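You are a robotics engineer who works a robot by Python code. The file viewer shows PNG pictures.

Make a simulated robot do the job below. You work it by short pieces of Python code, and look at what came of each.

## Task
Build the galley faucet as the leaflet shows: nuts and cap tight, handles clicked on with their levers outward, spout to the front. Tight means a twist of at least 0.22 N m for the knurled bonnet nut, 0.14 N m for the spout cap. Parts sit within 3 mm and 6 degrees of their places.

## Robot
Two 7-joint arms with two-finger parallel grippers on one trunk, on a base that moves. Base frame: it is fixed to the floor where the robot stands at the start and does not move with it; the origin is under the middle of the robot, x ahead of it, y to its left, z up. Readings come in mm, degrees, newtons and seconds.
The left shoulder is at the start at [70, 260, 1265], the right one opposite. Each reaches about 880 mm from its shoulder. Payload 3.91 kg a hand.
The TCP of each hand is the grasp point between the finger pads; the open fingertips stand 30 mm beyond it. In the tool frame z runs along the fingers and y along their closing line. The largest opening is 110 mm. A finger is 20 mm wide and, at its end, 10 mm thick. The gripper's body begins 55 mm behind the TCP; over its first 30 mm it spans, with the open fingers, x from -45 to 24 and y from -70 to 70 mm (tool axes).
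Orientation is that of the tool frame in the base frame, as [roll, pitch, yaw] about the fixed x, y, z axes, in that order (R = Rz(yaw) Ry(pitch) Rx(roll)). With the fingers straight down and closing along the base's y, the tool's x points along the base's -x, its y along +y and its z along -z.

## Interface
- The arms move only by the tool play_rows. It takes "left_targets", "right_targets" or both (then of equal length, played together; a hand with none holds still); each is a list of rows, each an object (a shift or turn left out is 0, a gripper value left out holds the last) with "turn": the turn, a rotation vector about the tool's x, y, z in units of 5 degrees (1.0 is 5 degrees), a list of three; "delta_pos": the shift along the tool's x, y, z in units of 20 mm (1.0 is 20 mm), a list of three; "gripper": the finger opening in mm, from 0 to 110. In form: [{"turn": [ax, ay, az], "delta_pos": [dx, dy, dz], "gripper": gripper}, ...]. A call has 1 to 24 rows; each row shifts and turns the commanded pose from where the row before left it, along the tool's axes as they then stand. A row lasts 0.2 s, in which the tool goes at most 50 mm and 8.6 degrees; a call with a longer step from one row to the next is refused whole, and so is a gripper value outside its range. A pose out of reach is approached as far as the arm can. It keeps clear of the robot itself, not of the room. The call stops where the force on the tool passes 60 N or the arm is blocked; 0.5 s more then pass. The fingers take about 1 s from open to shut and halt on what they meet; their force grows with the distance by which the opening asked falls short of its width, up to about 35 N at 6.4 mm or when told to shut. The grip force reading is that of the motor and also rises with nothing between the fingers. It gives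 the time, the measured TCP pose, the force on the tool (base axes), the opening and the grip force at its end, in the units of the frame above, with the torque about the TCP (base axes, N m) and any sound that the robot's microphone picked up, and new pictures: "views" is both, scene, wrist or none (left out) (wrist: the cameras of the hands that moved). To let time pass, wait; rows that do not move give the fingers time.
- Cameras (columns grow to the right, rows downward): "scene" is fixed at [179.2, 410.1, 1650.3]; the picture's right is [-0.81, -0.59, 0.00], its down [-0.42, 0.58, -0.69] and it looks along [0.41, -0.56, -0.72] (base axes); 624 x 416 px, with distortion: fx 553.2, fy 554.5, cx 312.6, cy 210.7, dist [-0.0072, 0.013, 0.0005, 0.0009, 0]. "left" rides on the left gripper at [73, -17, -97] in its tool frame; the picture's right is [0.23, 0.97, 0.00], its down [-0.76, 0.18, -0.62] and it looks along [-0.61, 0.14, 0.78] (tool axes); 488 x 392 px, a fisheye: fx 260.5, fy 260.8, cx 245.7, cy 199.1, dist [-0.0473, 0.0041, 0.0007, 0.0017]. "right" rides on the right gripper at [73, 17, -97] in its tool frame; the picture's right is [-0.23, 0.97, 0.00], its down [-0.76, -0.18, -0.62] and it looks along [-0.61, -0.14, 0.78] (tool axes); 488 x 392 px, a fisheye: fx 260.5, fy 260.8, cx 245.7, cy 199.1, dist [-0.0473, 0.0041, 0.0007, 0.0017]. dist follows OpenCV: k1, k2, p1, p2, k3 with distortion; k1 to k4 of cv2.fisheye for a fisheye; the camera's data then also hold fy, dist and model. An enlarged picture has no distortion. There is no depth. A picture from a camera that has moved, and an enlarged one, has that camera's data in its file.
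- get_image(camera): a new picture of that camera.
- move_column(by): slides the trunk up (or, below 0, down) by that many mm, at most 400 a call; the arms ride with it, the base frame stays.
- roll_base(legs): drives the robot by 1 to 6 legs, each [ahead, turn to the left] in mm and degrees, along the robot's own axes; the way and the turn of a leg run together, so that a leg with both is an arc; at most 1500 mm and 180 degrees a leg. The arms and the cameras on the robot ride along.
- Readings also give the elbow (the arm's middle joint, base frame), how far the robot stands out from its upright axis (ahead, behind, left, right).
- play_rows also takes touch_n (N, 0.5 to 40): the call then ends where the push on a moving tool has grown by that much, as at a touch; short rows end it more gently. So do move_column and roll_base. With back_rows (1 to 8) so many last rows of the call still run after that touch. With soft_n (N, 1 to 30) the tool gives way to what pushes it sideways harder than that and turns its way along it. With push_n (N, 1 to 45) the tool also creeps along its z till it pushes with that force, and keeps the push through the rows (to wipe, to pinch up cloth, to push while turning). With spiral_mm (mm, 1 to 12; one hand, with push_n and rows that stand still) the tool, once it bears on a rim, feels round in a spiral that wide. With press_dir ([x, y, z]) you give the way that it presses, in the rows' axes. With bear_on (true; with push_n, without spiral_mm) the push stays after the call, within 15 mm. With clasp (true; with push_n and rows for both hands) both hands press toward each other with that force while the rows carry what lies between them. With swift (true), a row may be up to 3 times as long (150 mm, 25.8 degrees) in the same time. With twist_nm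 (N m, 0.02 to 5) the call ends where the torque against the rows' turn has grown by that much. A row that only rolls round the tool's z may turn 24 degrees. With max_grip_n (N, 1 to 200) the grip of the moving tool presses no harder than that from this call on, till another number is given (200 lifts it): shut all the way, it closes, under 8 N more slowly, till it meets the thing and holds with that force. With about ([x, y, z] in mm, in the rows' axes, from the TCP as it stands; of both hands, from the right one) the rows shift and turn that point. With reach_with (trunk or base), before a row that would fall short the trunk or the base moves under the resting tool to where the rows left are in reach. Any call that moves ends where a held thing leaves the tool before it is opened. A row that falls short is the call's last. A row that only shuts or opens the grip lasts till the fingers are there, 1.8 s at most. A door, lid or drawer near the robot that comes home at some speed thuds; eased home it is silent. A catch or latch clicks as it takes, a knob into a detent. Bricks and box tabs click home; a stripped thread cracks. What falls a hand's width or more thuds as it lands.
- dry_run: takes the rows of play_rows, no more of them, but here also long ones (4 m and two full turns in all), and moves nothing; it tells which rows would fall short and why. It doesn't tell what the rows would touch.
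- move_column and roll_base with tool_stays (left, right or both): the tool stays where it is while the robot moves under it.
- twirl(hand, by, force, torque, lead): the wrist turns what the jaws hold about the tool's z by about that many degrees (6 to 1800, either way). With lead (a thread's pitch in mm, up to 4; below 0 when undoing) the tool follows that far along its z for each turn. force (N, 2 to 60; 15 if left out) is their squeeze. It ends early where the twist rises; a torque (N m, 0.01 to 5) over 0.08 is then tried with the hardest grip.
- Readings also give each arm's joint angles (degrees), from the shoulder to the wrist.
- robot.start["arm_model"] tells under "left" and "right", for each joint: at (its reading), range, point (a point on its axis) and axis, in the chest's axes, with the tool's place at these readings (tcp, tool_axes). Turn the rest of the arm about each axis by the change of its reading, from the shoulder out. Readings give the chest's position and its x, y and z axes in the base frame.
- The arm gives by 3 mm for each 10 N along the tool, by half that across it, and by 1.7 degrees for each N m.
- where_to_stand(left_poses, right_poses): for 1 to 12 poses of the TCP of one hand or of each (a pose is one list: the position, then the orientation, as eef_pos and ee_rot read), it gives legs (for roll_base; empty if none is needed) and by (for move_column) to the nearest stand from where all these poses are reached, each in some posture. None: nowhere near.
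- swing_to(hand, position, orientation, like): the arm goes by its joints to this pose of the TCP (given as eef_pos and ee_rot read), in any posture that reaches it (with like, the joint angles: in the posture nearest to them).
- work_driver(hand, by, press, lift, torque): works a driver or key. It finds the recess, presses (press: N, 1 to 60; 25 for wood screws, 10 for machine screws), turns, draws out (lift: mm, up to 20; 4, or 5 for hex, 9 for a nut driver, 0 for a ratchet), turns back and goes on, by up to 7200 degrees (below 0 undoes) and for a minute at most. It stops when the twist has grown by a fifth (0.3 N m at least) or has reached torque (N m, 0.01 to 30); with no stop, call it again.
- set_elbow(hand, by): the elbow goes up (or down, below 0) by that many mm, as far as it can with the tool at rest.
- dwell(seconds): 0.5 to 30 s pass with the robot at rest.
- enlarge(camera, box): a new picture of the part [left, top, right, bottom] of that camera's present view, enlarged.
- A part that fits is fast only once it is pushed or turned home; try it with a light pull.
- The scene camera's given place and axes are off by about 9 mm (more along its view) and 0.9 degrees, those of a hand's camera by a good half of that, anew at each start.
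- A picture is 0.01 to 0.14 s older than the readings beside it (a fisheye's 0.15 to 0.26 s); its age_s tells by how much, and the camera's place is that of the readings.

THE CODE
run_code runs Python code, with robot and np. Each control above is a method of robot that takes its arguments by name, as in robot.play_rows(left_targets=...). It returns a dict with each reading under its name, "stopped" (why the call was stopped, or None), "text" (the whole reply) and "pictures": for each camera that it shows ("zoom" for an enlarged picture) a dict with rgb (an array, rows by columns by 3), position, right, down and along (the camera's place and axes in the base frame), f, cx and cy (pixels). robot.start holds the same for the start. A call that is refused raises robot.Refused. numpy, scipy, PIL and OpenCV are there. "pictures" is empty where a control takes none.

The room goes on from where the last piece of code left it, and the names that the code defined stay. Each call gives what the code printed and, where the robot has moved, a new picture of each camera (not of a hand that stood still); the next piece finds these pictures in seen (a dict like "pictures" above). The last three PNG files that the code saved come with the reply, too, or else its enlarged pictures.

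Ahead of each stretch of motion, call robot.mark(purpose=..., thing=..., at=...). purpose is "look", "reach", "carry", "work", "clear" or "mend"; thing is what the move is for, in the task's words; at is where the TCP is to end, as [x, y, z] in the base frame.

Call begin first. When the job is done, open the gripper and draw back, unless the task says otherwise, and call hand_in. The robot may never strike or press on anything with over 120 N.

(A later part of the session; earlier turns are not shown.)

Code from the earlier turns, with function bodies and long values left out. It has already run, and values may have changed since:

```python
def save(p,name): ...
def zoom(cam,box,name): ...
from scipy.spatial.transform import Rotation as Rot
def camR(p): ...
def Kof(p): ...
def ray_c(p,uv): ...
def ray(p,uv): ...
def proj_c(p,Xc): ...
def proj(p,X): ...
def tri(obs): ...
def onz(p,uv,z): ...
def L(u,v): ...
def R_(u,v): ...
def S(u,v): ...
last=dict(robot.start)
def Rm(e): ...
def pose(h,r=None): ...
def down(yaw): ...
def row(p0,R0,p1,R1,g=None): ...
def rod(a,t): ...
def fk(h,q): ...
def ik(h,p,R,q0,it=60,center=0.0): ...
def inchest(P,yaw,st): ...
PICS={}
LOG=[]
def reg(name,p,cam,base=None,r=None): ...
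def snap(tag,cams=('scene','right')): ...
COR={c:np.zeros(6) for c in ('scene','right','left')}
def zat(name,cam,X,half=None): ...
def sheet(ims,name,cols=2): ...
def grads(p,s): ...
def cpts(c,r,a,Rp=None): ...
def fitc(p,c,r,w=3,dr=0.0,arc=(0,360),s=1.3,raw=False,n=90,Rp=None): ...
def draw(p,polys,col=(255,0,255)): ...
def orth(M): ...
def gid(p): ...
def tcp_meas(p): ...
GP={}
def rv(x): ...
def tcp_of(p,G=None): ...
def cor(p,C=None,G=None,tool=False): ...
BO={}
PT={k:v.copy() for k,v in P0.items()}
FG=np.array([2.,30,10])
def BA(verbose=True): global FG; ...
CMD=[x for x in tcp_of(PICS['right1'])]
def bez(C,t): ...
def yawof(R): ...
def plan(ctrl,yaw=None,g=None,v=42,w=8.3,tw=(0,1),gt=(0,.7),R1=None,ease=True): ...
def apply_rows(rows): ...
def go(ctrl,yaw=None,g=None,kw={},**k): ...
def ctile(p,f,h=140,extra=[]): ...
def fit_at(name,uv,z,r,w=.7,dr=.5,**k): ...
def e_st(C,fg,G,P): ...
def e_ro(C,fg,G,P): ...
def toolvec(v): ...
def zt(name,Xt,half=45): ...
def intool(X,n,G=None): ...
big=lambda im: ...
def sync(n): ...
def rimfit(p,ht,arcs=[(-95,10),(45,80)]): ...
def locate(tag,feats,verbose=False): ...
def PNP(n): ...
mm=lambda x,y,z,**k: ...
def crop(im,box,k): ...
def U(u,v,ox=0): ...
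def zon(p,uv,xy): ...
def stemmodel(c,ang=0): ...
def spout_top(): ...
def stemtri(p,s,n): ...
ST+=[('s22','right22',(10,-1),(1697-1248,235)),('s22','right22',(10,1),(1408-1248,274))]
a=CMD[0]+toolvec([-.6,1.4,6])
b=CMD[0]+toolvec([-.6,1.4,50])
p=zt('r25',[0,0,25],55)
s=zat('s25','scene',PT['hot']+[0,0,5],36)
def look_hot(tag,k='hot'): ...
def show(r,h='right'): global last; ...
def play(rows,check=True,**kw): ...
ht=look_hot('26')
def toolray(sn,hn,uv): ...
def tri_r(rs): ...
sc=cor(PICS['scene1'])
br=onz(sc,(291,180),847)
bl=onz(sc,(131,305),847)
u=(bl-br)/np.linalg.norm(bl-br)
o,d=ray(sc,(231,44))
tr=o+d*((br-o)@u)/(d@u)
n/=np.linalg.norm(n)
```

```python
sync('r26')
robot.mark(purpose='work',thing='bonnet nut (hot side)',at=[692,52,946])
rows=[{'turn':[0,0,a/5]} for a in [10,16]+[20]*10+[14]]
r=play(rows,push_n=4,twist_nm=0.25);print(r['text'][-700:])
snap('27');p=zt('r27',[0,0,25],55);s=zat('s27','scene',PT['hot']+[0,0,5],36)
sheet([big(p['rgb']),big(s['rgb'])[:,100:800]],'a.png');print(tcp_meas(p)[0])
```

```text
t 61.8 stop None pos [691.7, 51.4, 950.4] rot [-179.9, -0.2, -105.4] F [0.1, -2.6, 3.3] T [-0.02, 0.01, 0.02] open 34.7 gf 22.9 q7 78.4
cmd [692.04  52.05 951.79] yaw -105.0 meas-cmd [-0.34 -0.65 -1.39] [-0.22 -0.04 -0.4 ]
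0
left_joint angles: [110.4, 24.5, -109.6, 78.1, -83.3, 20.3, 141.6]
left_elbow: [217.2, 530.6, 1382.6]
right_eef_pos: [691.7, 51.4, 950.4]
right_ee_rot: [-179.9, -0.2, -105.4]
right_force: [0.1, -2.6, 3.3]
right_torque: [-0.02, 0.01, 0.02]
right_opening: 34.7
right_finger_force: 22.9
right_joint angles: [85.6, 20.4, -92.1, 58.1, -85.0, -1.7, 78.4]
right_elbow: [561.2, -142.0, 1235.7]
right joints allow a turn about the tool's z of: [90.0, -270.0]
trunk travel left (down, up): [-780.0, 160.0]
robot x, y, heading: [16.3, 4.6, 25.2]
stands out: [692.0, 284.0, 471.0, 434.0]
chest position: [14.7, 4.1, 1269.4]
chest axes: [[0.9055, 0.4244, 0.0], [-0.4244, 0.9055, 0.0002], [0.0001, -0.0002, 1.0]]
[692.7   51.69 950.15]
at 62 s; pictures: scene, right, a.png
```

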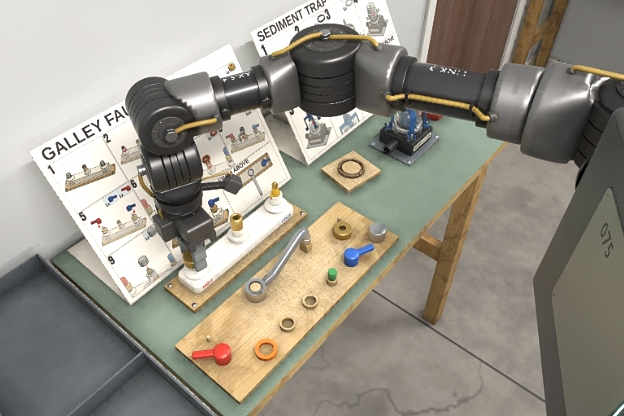

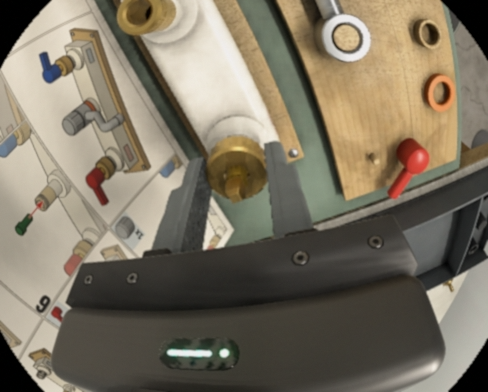

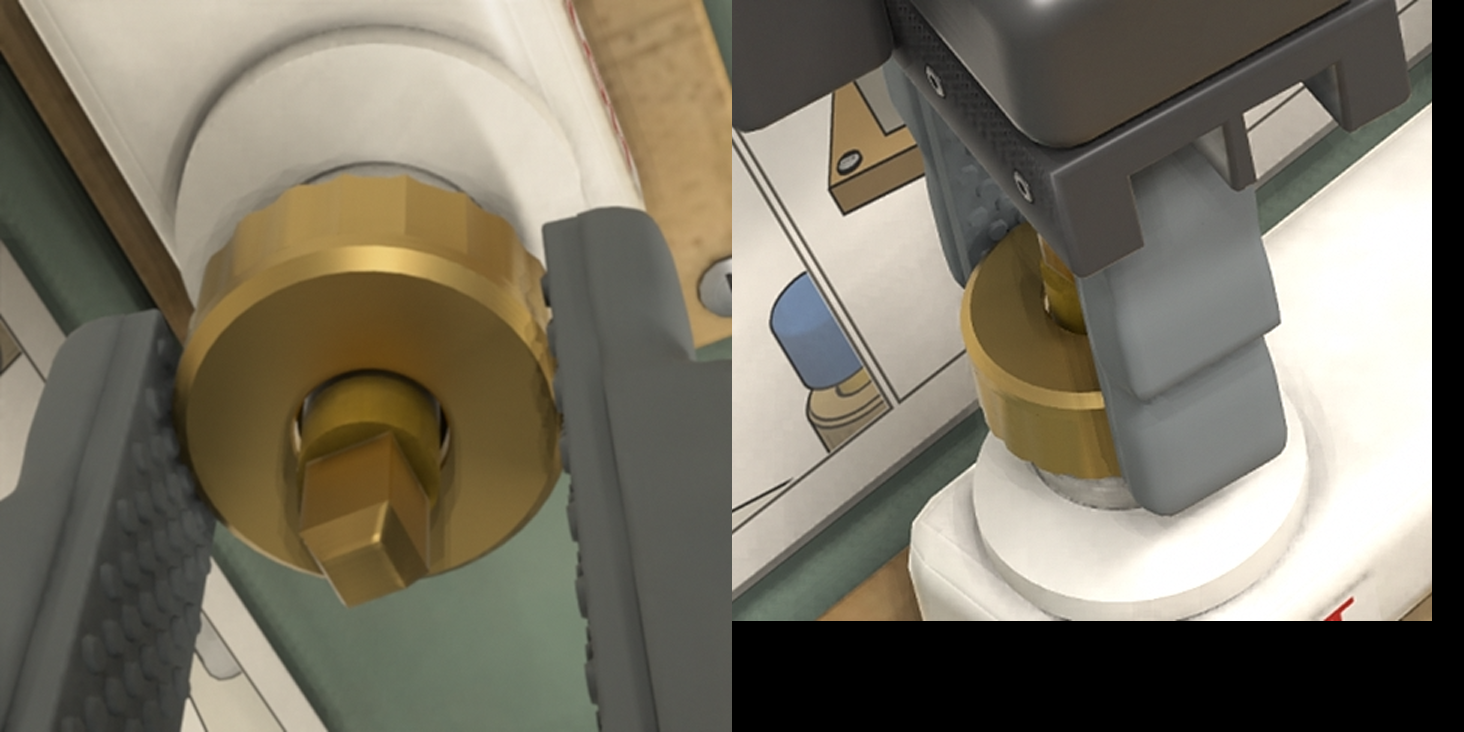

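```python
r=robot.twirl(hand='right',by=1260,force=15,torque=0.33,lead=1.8);show(r)
print([l for l in r['text'].split('\n') if not l.startswith(('left_','right_','chest','trunk','robot','stands'))])
snap('28');p=zt('r28',[0,0,25],55);s=zat('s28','scene',PT['hot']+[0,0,5],36)
sheet([big(p['rgb']),big(s['rgb'])[:,100:800]],'a.png');print(tcp_meas(p)[0])
```

```text
t 121.0 stop None pos [692.0, 50.3, 948.3] rot [-179.9, -0.4, 169.3] F [0.8, 0.0, -1.1] T [0.01, 0.01, 0.01] open 53.9 gf 0.0 q7 163.5
   right_mean force : [0.12, 0.14, 0.22]
   fingers rolled : 446.0
   strokes : 8
['clock: 121.0', 'fingers rolled: 446.0', 'strokes: 8']
[692.12  51.16 947.7 ]
at 121 s; pictures: scene, right, a.png
```

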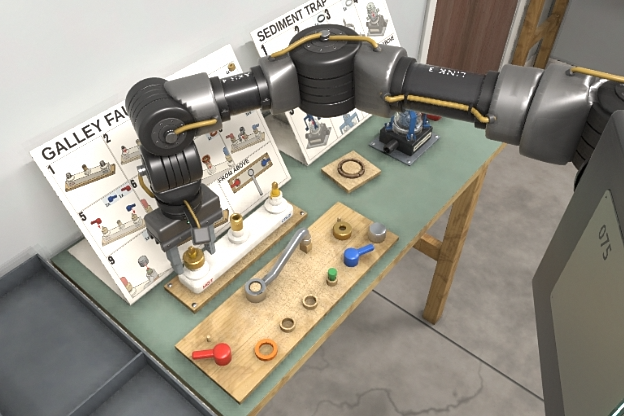

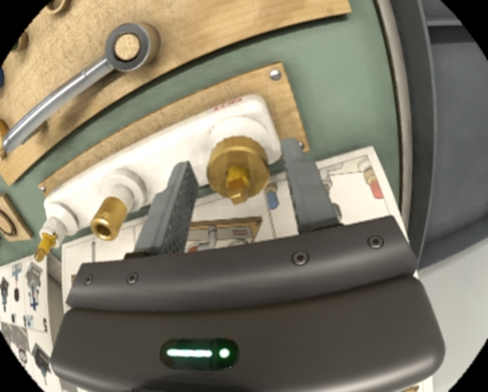

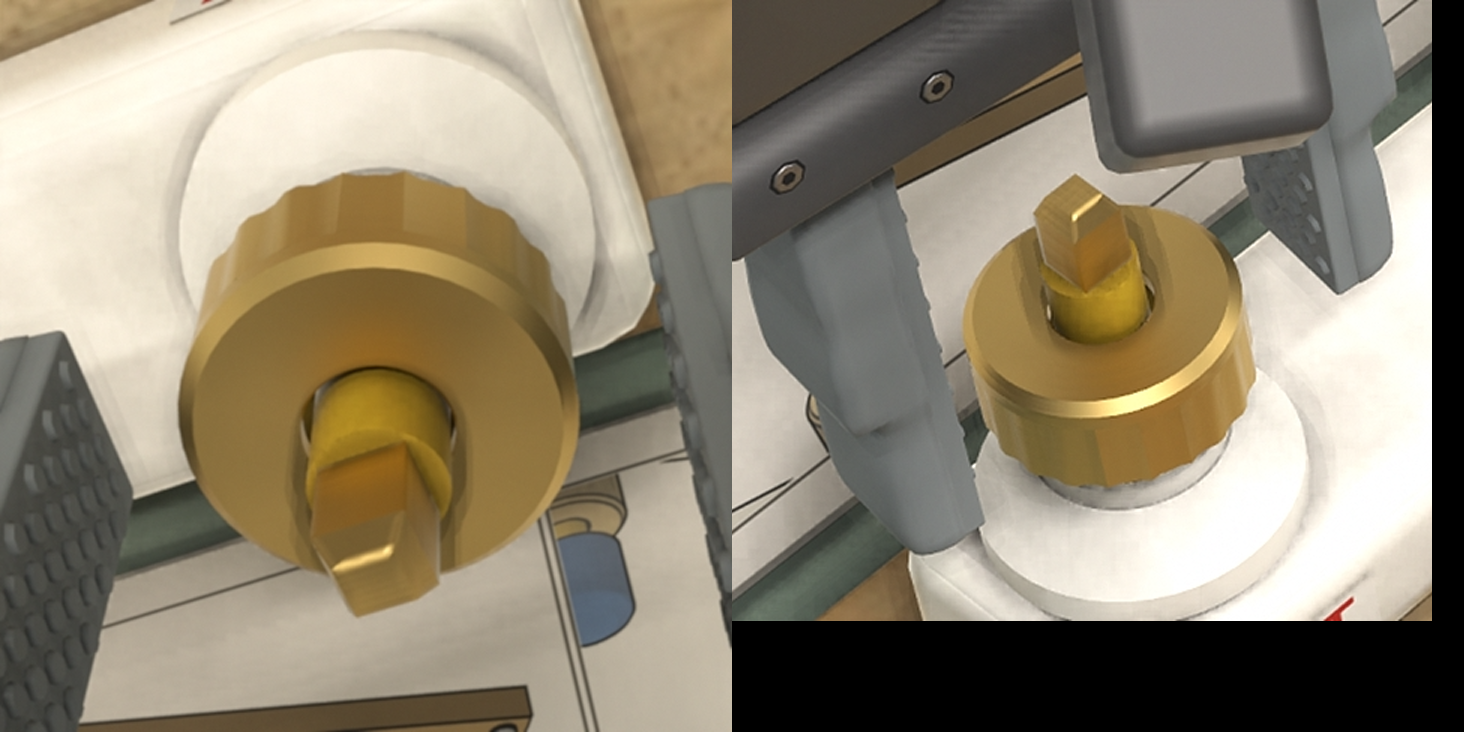

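```python
CMD[0]=tcp_meas(PICS['r28'])[0];CMD[1]=down(169.3)
def rolls(total,rate):
    n=int(np.ceil(abs(total)/rate))+1;w=np.ones(n);w[0]=w[-1]=.5;w*=total/w.sum();return [{'turn':[0,0,float(a/5)]} for a in w]
def stroke_back(deg,g=46):
    rows=rolls(-deg,23.5);rows[0]['gripper']=g
    return play(rows,check=False)
def stroke_fwd(deg,grip=13,tw=.15,rate=18,push=3):
    play([{'gripper':0}],check=False,max_grip_n=grip)
    return play(rolls(deg,rate),check=False,push_n=push,twist_nm=tw)
r=stroke_back(290)
r=stroke_fwd(280)
snap('29');p=zt('r29',[0,0,25],55);s=zat('s29','scene',PT['hot']+[0,0,5],36)
sheet([big(p['rgb']),big(s['rgb'])[:,100:800]],'a.png');print(tcp_meas(p)[0])
```

```text
t 124.3 stop None pos [692.0, 50.5, 948.1] rot [-179.8, 0.2, 99.3] F [0.1, -0.6, -0.2] T [0.0, -0.05, 0.03] open 45.9 gf 0.1 q7 -111.0
cmd [692.12  51.16 947.7 ] yaw 99.3 meas-cmd [-0.12 -0.66  0.4 ] [-0.23  0.17 -0.  ]
t 126.2 stop None pos [693.3, 50.3, 947.5] rot [-179.7, 0.2, 99.5] F [-1.7, 0.6, 0.0] T [0.01, -0.02, 0.02] open 34.9 gf 10.7 q7 -111.3
   right_mean force : [-0.17, -0.27, -0.05]
cmd [692.12  51.16 947.7 ] yaw 99.3 meas-cmd [ 1.18 -0.86 -0.2 ] [-0.25  0.26  0.2 ]
t 130.3 stop None pos [692.9, 50.6, 945.9] rot [180.0, -0.3, 178.8] F [2.6, 1.4, 1.1] T [-0.06, -0.02, -0.02] open 34.6 gf 10.1 q7 153.7
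cmd [692.12  51.16 947.7 ] yaw 179.3 meas-cmd [ 0.78 -0.56 -1.8 ] [ 0.   0.3 -0.5]
[692.83  51.4  946.09]
at 130 s; pictures: scene, right, a.png
```

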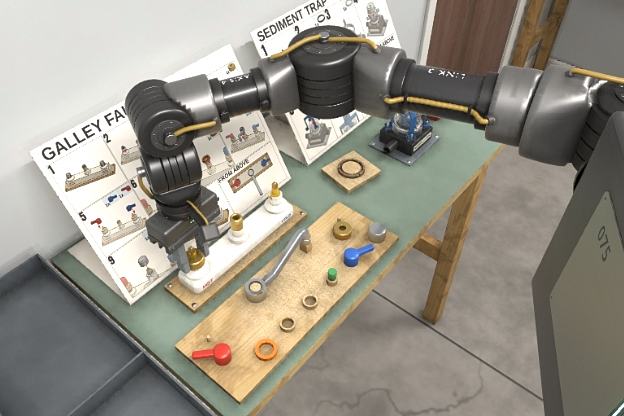

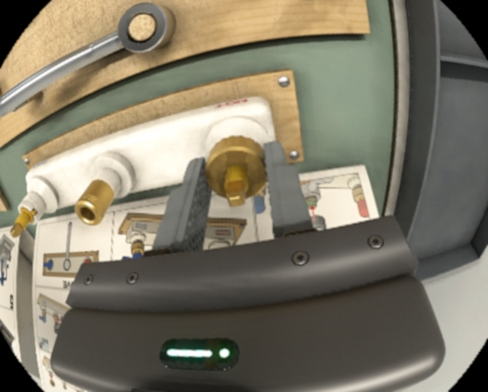

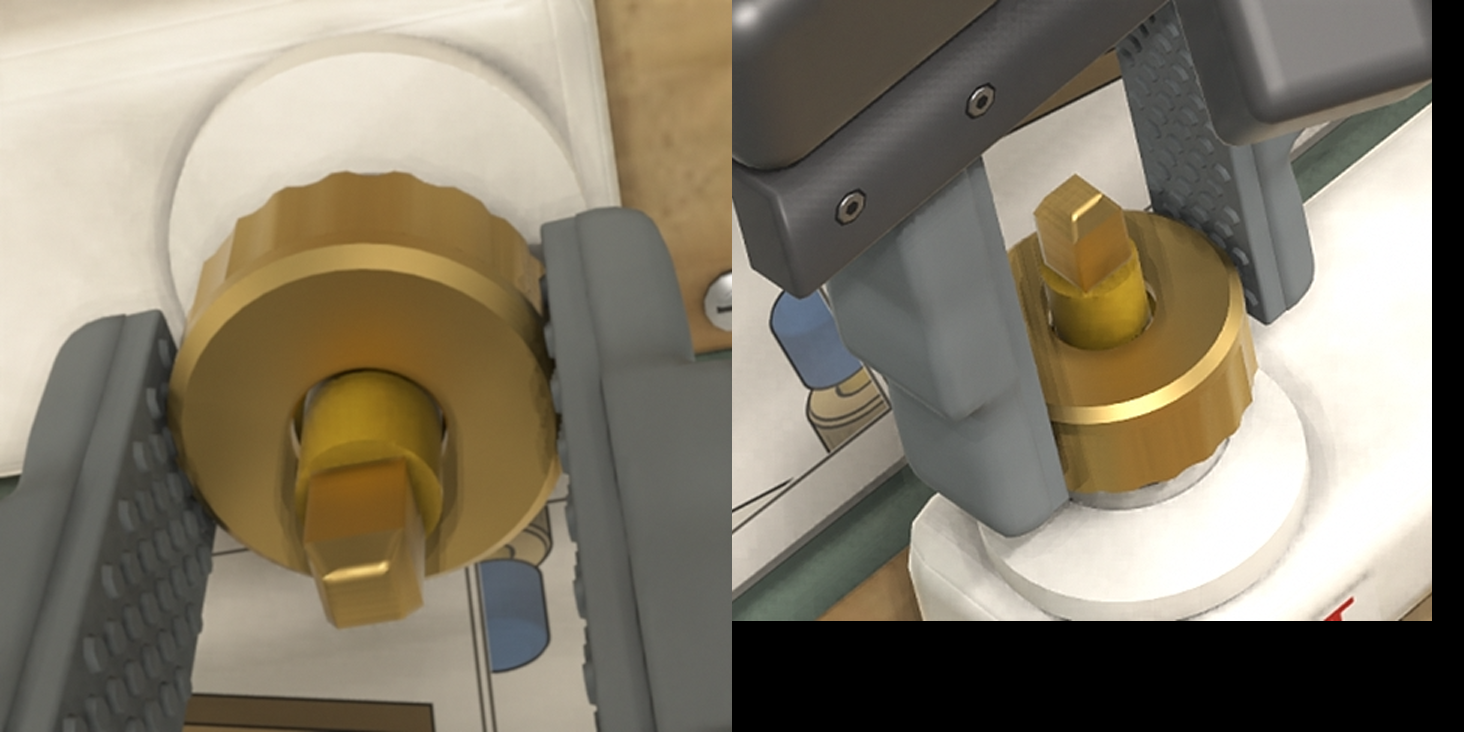

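```python
def nutz(tag,k='hot',r=16.5,z0=931):
    snap(tag);p=zt('r'+tag,[0,0,25],55);s=zat('s'+tag,'scene',PT[k]+[0,0,5],36)
    sheet([big(p['rgb']),big(s['rgb'])[:,100:800]],'a.png');print(tcp_meas(p)[0])
r=stroke_back(290)
r=stroke_fwd(290)
nutz('30')
```

```text
t 133.6 stop None pos [693.3, 51.6, 945.9] rot [-179.5, -0.1, 109.4] F [-0.3, 0.1, 0.7] T [-0.03, 0.01, 0.0] open 45.6 gf 0.0 q7 -121.3
cmd [692.12  51.16 947.7 ] yaw 109.3 meas-cmd [ 1.18  0.44 -1.8 ] [-0.07  0.5   0.1 ]
t 135.4 stop None pos [693.8, 51.9, 945.8] rot [-179.5, -0.1, 109.4] F [2.8, 1.6, 1.3] T [0.0, 0.01, -0.03] open 35.4 gf 10.7 q7 -121.3
   right_mean force : [0.73, 0.57, 0.35]
cmd [692.12  51.16 947.7 ] yaw 109.3 meas-cmd [ 1.68  0.74 -1.9 ] [-0.07  0.5   0.1 ]
t 137.9 stop stopped in row 10 (right hand): the torque grew by the amount asked; the commanded pose is now the measured one pos [691.9, 50.7, 944.9] rot [179.7, 0.3, -31.9] F [1.7, -0.1, 1.6] T [-0.03, -0.04, -0.06] open 35.4 gf 10.6 q7 5.8
cmd [692.12  51.16 947.7 ] yaw 179.3 meas-cmd [-0.22 -0.46 -2.8 ] [  0.5    0.27 148.8 ]
[691.94  51.64 944.71]
at 138 s; pictures: scene, right, a.png
```

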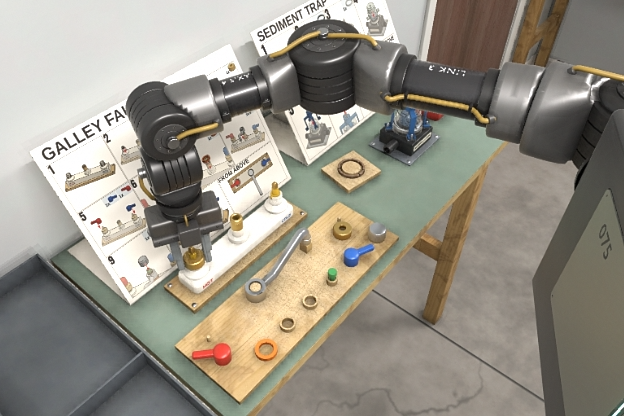

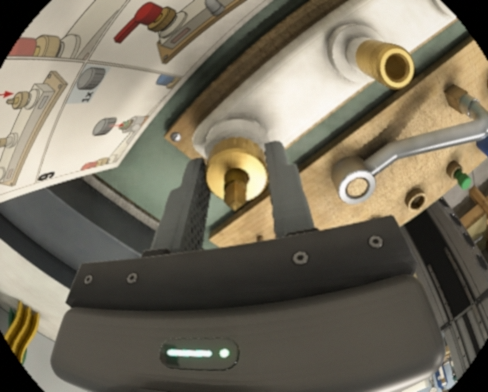

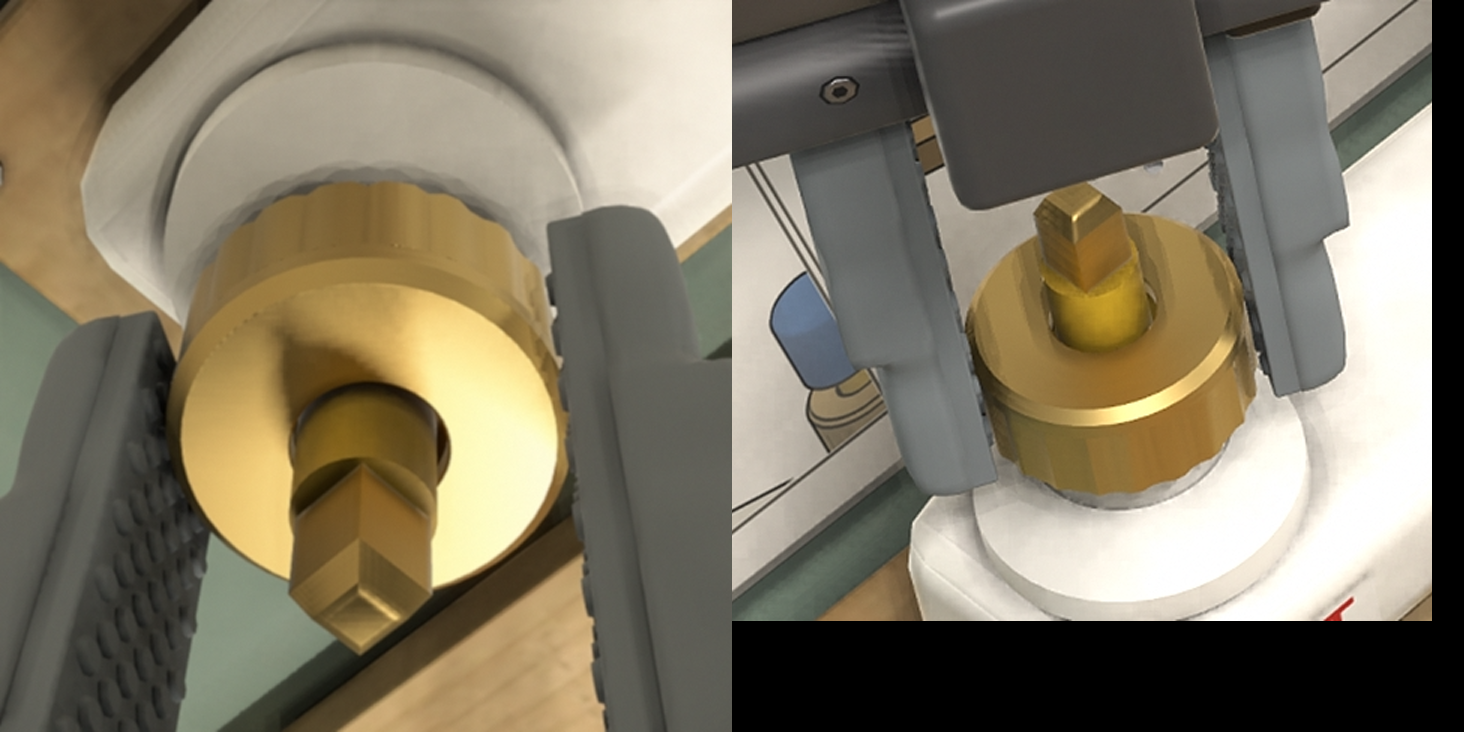

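```python
def resync():
    CMD[0]=np.array(last['right_eef_pos'],float);CMD[1]=down(last['right_ee_rot'][2])
resync()
r=play([{'gripper':0}],check=False,max_grip_n=28)
r=play([{'turn':[0,0,1.5/5]}]*24,check=False,twist_nm=.36)
print([l for l in r['text'].split('\n') if not l.startswith(('left_','right_','chest','trunk','robot','stands'))])
```

```text
t 138.5 stop None pos [691.9, 50.7, 944.9] rot [179.7, 0.3, -31.8] F [1.6, 0.7, 0.2] T [0.07, 0.0, -0.04] open 34.9 gf 26.5 q7 5.9
   right_mean force : [1.45, -0.07, 0.16]
cmd [691.9  50.7 944.9] yaw -31.9 meas-cmd [0. 0. 0.] [-0.1   0.41  0.1 ]
t 147.5 stop stopped in row 24 (right hand): the torque grew by the amount asked; the commanded pose is now the measured one pos [691.6, 51.2, 945.0] rot [179.6, 0.1, -66.8] F [1.0, 2.8, -0.8] T [0.03, -0.2, -0.08] open 34.7 gf 25.6 q7 47.5
cmd [691.9  50.7 944.9] yaw -67.9 meas-cmd [-0.3  0.5  0.1] [-0.06  0.41  1.1 ]
['clock: 147.5', "right joints allow a turn about the tool's z of: [130.0, -240.0]", 'stopped in row 24 (right hand): the torque grew by the amount asked; the commanded pose is now the measured one']
at 147 s; pictures: scene, right
```

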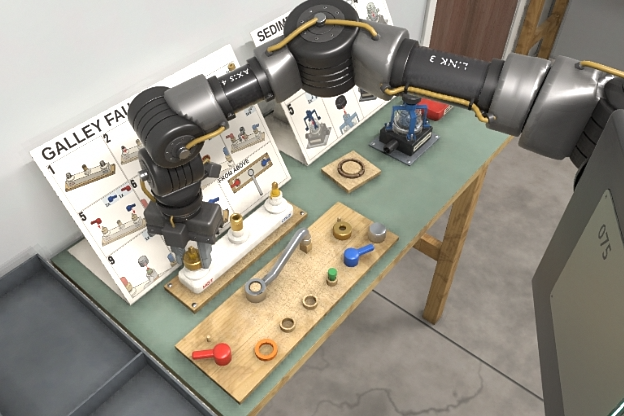

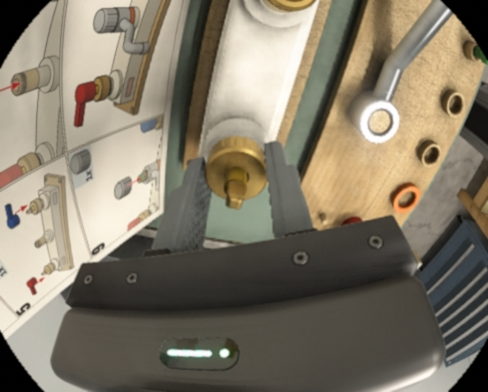

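```python
resync()
r=play([{'turn':[0,0,1/5]}]*3,check=False,twist_nm=.55)
nutz('31')
print([robot.dwell(seconds=.5)['right_torque'] for i in range(2)])
```

```text
t 148.3 stop None pos [691.6, 51.1, 945.0] rot [179.8, 0.2, -68.7] F [2.5, 1.5, -0.3] T [0.03, -0.01, 0.39] open 34.7 gf 25.6 q7 49.3
cmd [691.6  51.2 945. ] yaw -69.8 meas-cmd [ 0.  -0.1  0. ] [0.12 0.26 1.1 ]
[692.39  51.6  944.32]
[[0.08, 0.13, 0.24], [-0.04, -0.1, 0.14]]
at 149 s; pictures: scene, a.png
```

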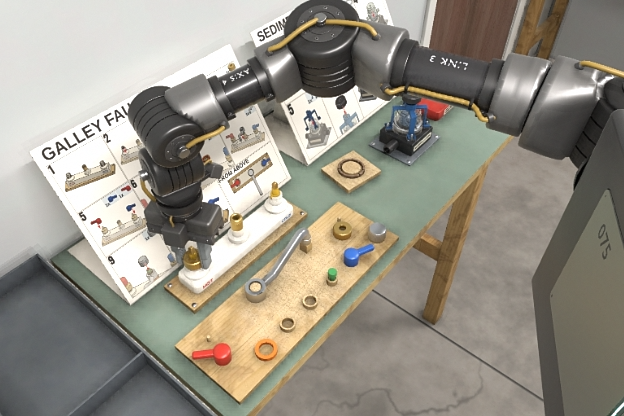

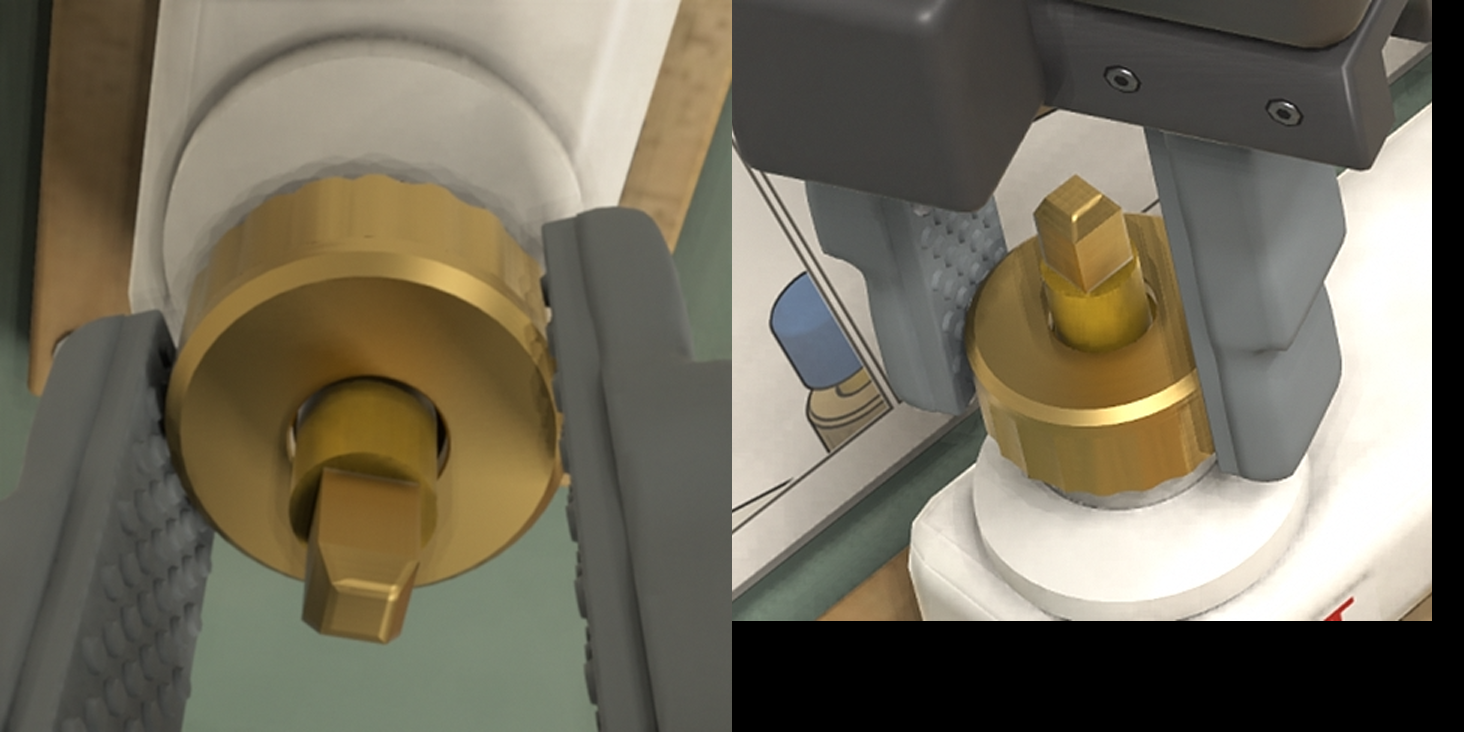

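```python
print(onz(cor(PICS['r8_nutR']),(413,440),872))
CMD[0]=np.array([692.2,51.6,944.6])
robot.mark(purpose='clear',thing='bonnet nut (hot side)',at=(CMD[0]+[0,0,50]).tolist())
r=play([{'gripper':52}],check=False)
tgt=np.r_[PT['nutR'][:2],916]
robot.mark(purpose='reach',thing='bonnet nut (cold side)',at=[tgt[0],tgt[1],894])
rows,Q,Rs=plan([CMD[0]+[0,0,130],CMD[0]+[-30,-30,90],tgt+[0,0,170],tgt],110,v=36,w=8.5);print(len(rows),Q)
d=robot.dry_run(right_targets=rows);print(d['text'])
```

```text
[ 573.23 -215.06  872.  ]
t 149.8 stop None pos [691.8, 49.4, 946.0] rot [179.7, 0.2, -69.7] F [0.9, 0.5, 0.1] T [0.04, 0.0, 0.0] open 51.9 gf 0.0 q7 50.1
   right_mean force : [0.49, 1.12, -0.79]
cmd [692.2  51.6 944.6] yaw -69.8 meas-cmd [-0.4 -2.2  1.4] [0.08 0.35 0.1 ]
22 [[ 692.14   51.53  953.9 ]
 [ 691.5    50.82  972.49]
 [ 689.51   48.32  992.69]
 [ 685.09   42.27 1011.66]
 [ 677.45   30.96 1026.73]
 [ 667.73   15.71 1036.17]
 [ 657.39   -1.16 1041.33]
 [ 647.    -18.61 1043.8 ]
 [ 636.7   -36.28 1044.41]
 [ 626.53  -54.03 1043.55]
 [ 616.53  -71.75 1041.36]
 [ 606.72  -89.36 1037.83]
 [ 597.14 -106.74 1032.82]
 [ 587.87 -123.71 1026.12]
 [ 579.07 -139.99 1017.41]
 [ 570.94 -155.14 1006.33]
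 [ 563.83 -168.51  992.59]
 [ 558.12 -179.32  976.21]
 [ 554.11 -186.96  957.69]
 [ 551.83 -191.33  937.85]
 [ 551.15 -192.63  923.31]
 [ 551.07 -192.79  916.  ]]
every row is in reach
at 150 s; pictures: scene, right
```

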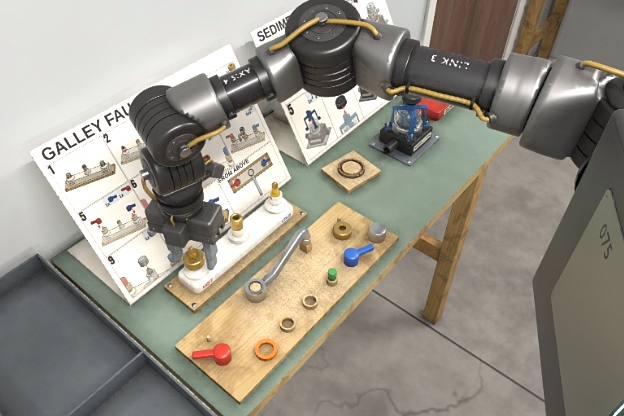

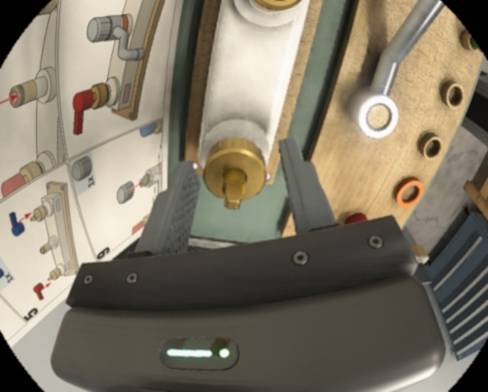

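```python
CMD[1]=Rot.from_rotvec(np.radians([.05,.33,0]))*down(-69.75);CMD[0]=np.array([692.0,50.8,945.2])
r=go([CMD[0]+[0,0,130],CMD[0]+[-30,-30,90],tgt+[0,0,170],tgt],110,v=36,w=8.5)
snap('32');p=zat('r32','right',PT['nutR'],50);f=fitc(p,PT['nutR'],16.55,w=3);BO[('r32','nutR')]=(f['uv'],1.5)
ims=locate('32',[('screwCF',4.3,20),('cap',15.4,36),('green',7.3,22)])
p2=zat('r32_blue','right',PT['blue']+[-5,-15,0],55)
PNP('r32');nt=intool(PT['nutR'],'r32');print(nt,intool(f['c'],'r32'))
s=zat('s32','scene',PT['nutR']+[0,0,10],36);s2=zat('s32h','scene',PT['hot']+[0,0,8],28)
sheet([draw(p,[f]),draw(p2,[proj(cor(p2),PT['blue'])]),s,s2],'a.png',2);sheet(ims,'b.png',3)
```

```text
22 rows
t 154.7 stop None pos [552.9, -193.1, 916.0] rot [-179.9, 0.2, 110.4] F [0.8, 0.3, -0.5] T [-0.02, 0.03, 0.01] open 51.9 gf 0.0 q7 -119.4
cmd [ 551.07 -192.79  916.  ] yaw 110.0 meas-cmd [ 1.83 -0.31  0.  ] [-0.22  0.02  0.4 ]
pnp [ 551.71 -189.83  921.61] res [  1.07   1.27 -10.8    1.66  10.58  -2.9   -5.03  -0.75]
[-2.42 -1.53 44.36] [-1.9  -1.31 44.35]
at 155 s; pictures: scene, right, a.png, b.png
```

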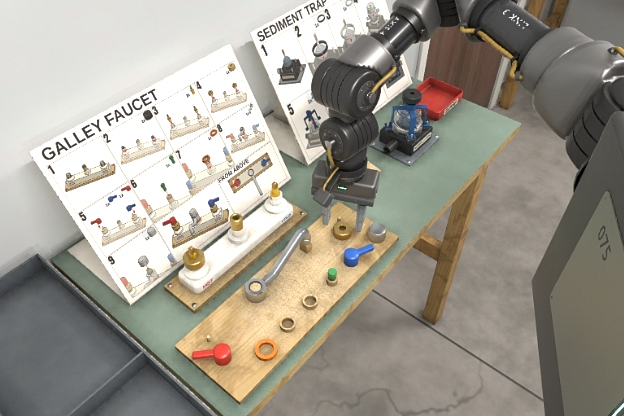

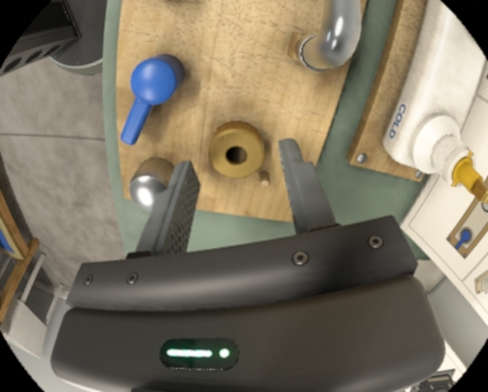

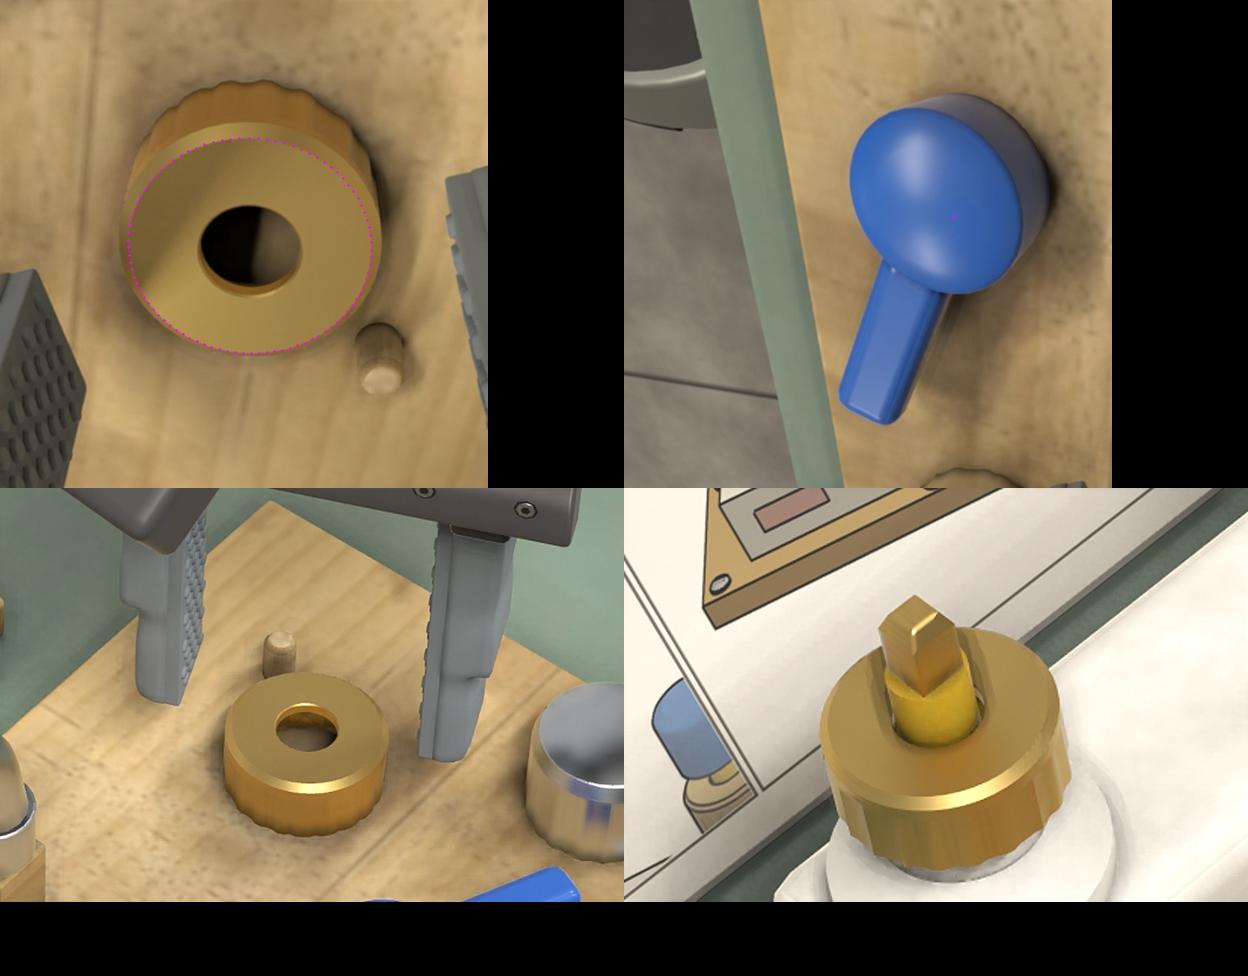

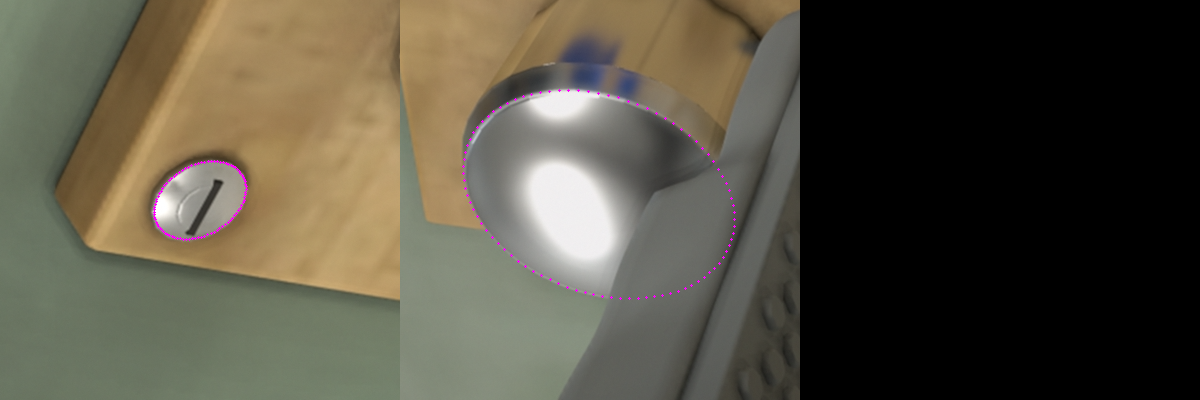

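```python
BO.pop(('r32_green','green'));GP.pop(gid(PICS['r32']))
ST+=[('s32','right32',(10,-1),(419,757-488)),('s32','right32',(10,1),(180,705-488))]
BO[('r32_blue','blue')]=(np.array([935-624,200.]),3)
BA();nt=intool(PT['nutR'],'r32');print(nt,tcp_of(PICS['r32'])[0],e_st(COR,FG,GP,PT)[-4:],PT['blue'])
assert np.abs(nt[:2]).max()<3 and 36<nt[2]<42
sync('r32')
r=go([CMD[0]+toolvec([nt[0],nt[1],8]),CMD[0]+toolvec([nt[0],nt[1],nt[2]-17.5])],v=10)
r=play([{'gripper':0}],check=False,max_grip_n=25)
snap('33');p=zt('r33',[0,0,20],55);q=cor(p,tool=True);f=fitc(q,[0,0,17.5],16.5,w=2,dr=.3,raw=True,arc=[(-50,40),(140,250)]);print(f['c'],f['r'])
sheet([draw(p,[f]),zat('s33','scene',PT['nutR'],36)],'a.png')
```

```text
cost 90.2 n 513 {'scene': array([-4.9 , -2.79, -4.14,  0.22, -0.02, -0.49]), 'right': array([ 5.24,  0.76, -9.66, -0.03, -0.25,  0.5 ]), 'left': array([ 0.6 ,  0.13,  0.69, -0.3 , -0.03, -0.04])} FG [ 0.89 30.1   9.8 ]
right cam in tool [  77.39   23.63 -105.34]
 out r5_stems green [-0.79  2.66]
[ 1.09 -0.61 38.4 ] [ 552.08 -193.36  915.65] [-0.42 -1.2  -0.95 -0.29] [ 499.96 -144.74  883.92]
3 rows
t 155.7 stop None pos [552.6, -191.5, 894.7] rot [-179.8, 0.3, 110.3] F [0.5, 0.6, 0.0] T [-0.01, -0.02, -0.02] open 51.9 gf 0.0 q7 -120.5
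cmd [ 551.14 -192.54  894.75] yaw 110.0 meas-cmd [ 1.46  1.04 -0.05] [-0.35  0.08  0.3 ]
t 157.3 stop None pos [552.6, -192.0, 896.0] rot [-179.8, 0.3, 110.3] F [-0.3, -0.4, 0.4] T [-0.01, -0.01, 0.0] open 35.4 gf 20.7 q7 -120.5
   right_mean force : [-0.26, 0.02, -0.06]
cmd [ 551.14 -192.54  894.75] yaw 110.0 meas-cmd [1.46 0.54 1.25] [-0.35  0.08  0.3 ]
[-0.46  0.02 17.5 ] 16.4291560370768
at 157 s; pictures: scene, right, a.png
```

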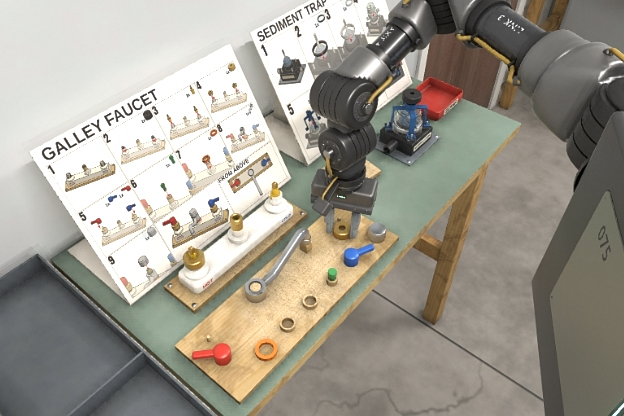

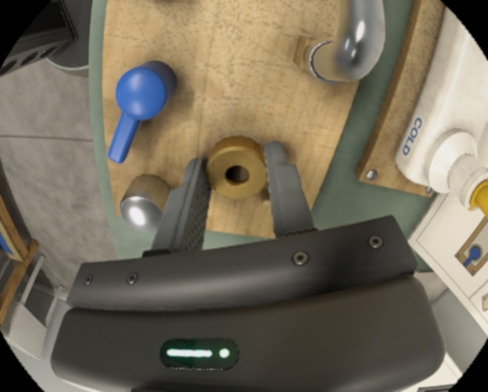

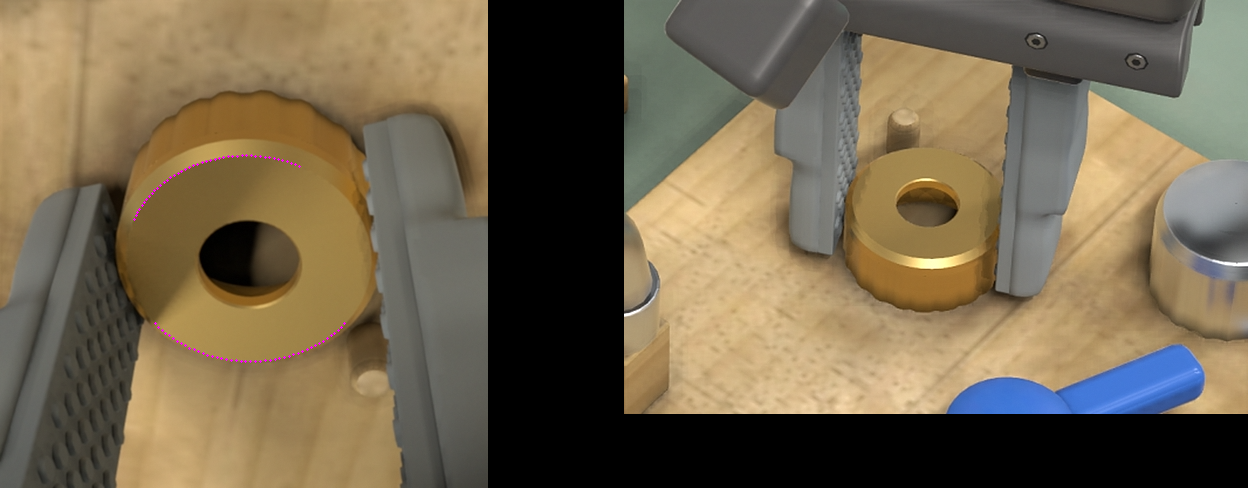

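```python
CMD[1]=Rot.from_rotvec(np.radians([-.15,0,.2]))*CMD[1]
tgt=np.r_[PT['cold'][:2],977]
robot.mark(purpose='carry',thing='bonnet nut (cold side)',at=[tgt[0],tgt[1],952])
rows,Q,Rs=plan([CMD[0]+[0,0,130],tgt+[-5,0,60],tgt+[0,0,60],tgt],120,v=30);print(Q)
r=play(rows)
snap('34');p=zt('r34',[0,0,35],55);q=cor(p,tool=True)
s=zat('s34','scene',PT['cold']+[0,0,12],36)
ims=locate('34',[('screwCF',4.3,20),('cap',15.4,25),('green',7.3,20)])
PNP('r34');ht=intool(PT['cold'],'r34');print('rim',ht)
f=fitc(q,[0,0,17.2],16.5,w=2,raw=True,arc=[(-50,40),(140,250)]);print('nut',f['c'])
x,R=tcp_of(p);g=fitc(s,x+R@[0,0,17.2],16.5,w=2.5);print('nut in scene',intool(g['c'],'r34'))
sheet([big(draw(p,[f])),big(draw(s,[g]))[:,100:800]],'a.png');sheet(ims,'b.png',3)
```

```text
[[ 551.64 -192.37  908.07]
 [ 555.98 -190.95  934.31]
 [ 566.38 -187.55  961.45]
 [ 582.58 -182.27  985.25]
 [ 603.6  -175.46 1004.44]
 [ 628.25 -167.56 1018.09]
 [ 655.54 -158.97 1023.68]
 [ 677.03 -152.53 1008.17]
 [ 679.71 -151.85  987.48]
 [ 679.82 -151.83  977.  ]]
t 159.8 stop None pos [682.4, -150.9, 976.8] rot [-180.0, -0.1, 120.0] F [0.1, 0.8, -0.7] T [0.04, 0.0, 0.01] open 35.4 gf 20.9 q7 -143.2
cmd [ 679.82 -151.83  977.  ] yaw 120.0 meas-cmd [ 2.58  0.93 -0.2 ] [0.09 0.05 0.  ]
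pnp [ 680.46 -150.98  977.25] res [ 0.18  0.63 -0.82 -0.67  0.47  0.39]
rim [-0.52 -0.96 51.7 ]
nut [-0.31 -0.07 17.2 ]
nut in scene [-0.76 -0.08 17.2 ]
at 160 s; pictures: scene, right, a.png, b.png
```

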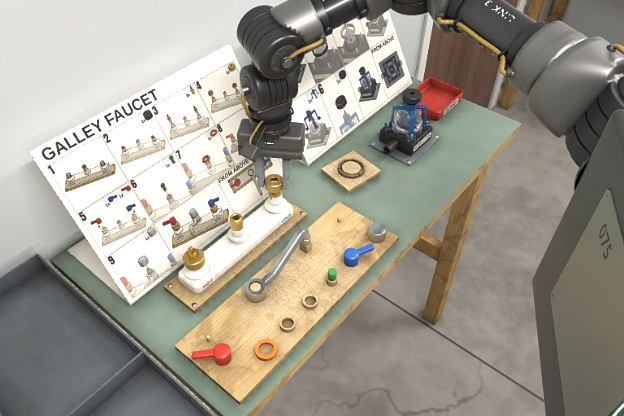

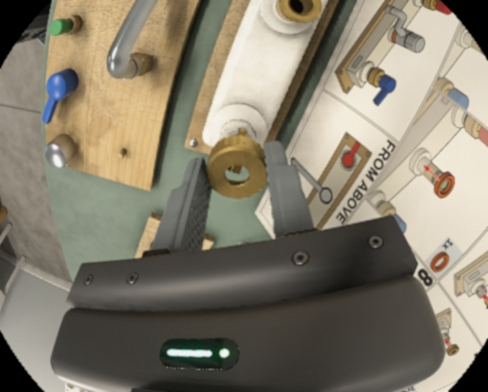

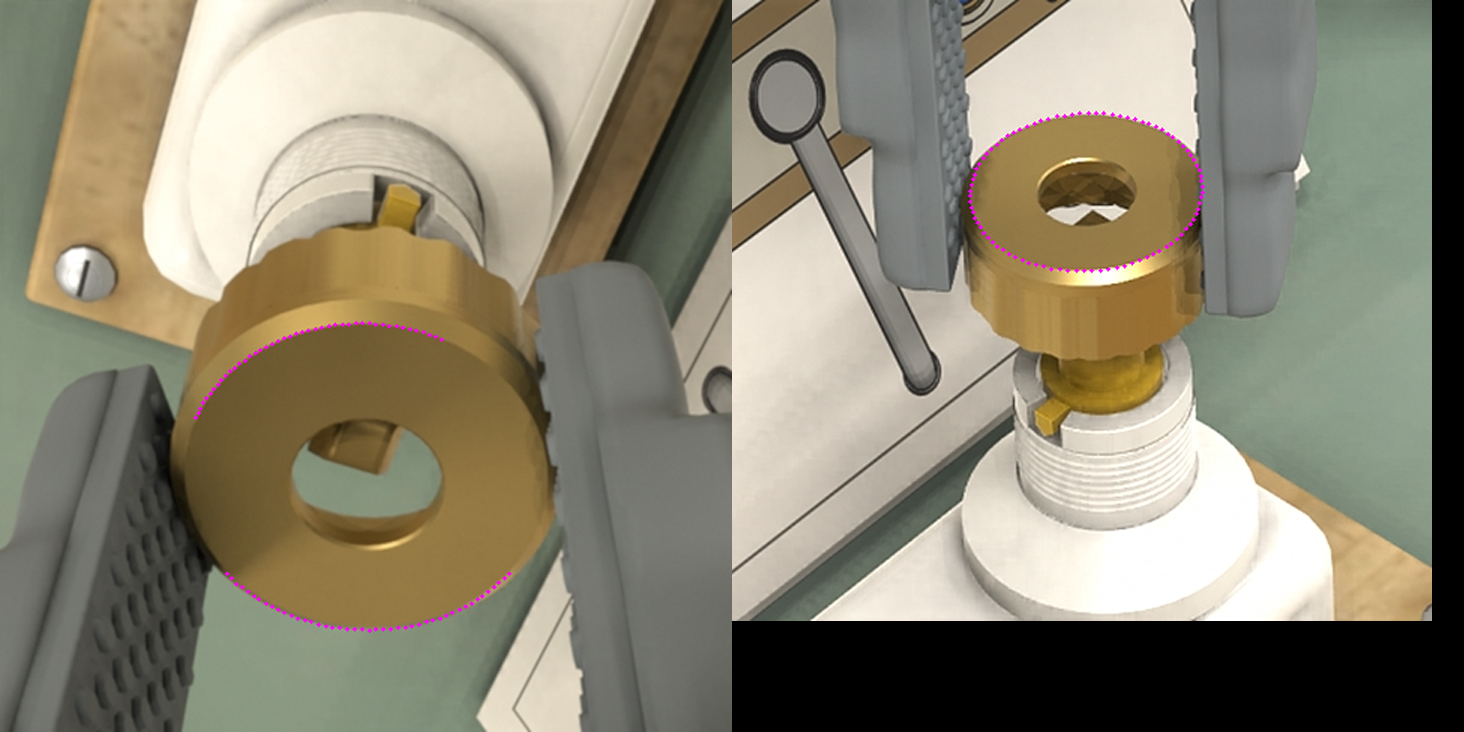

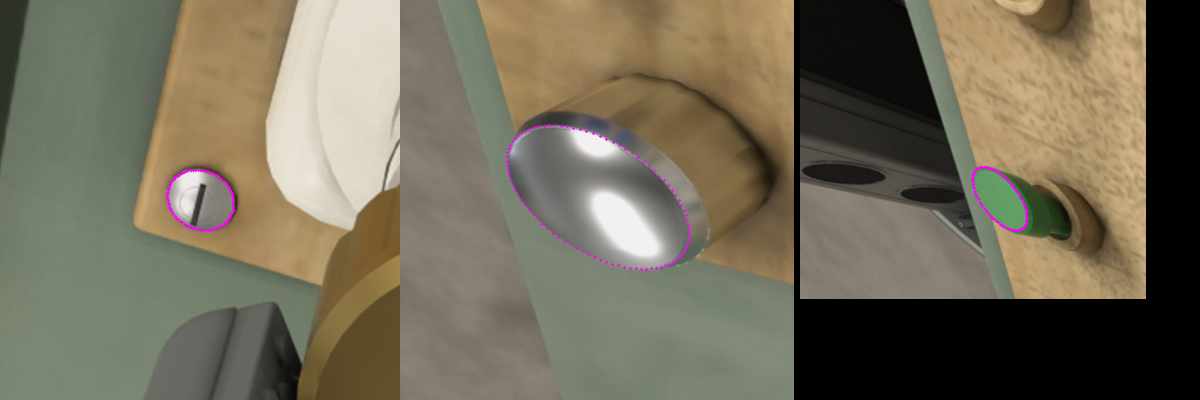

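```python
sync('r34')
a=CMD[0]+toolvec([-.1,-.7,5]);b=CMD[0]+toolvec([-.1,-.7,27.5])
r=go([a,a,b],v=5,kw=dict(touch_n=5))
ht=look_hot('35','cold')
```

```text
8 rows
t 162.1 stop stopped in row 8 (right hand): the force on the tool changed by as much as was asked; the commanded pose now lies on the row's line, as far along as the tool got pos [680.3, -150.6, 953.6] rot [-179.9, 0.0, 120.0] F [-1.4, 0.6, 1.0] T [-0.03, 0.05, 0.02] open 35.4 gf 20.4 q7 -143.3
cmd [ 679.9  -151.41  949.75] yaw 120.0 meas-cmd [0.4  0.81 3.85] [-0.05  0.09  0.  ]
pnp [ 679.57 -151.34  953.35] res [ 0.28 -0.69 -0.36  0.49  0.08  0.68]
rim [-0.58  0.03 27.8 ]
at 162 s; pictures: scene, right, a.png
```

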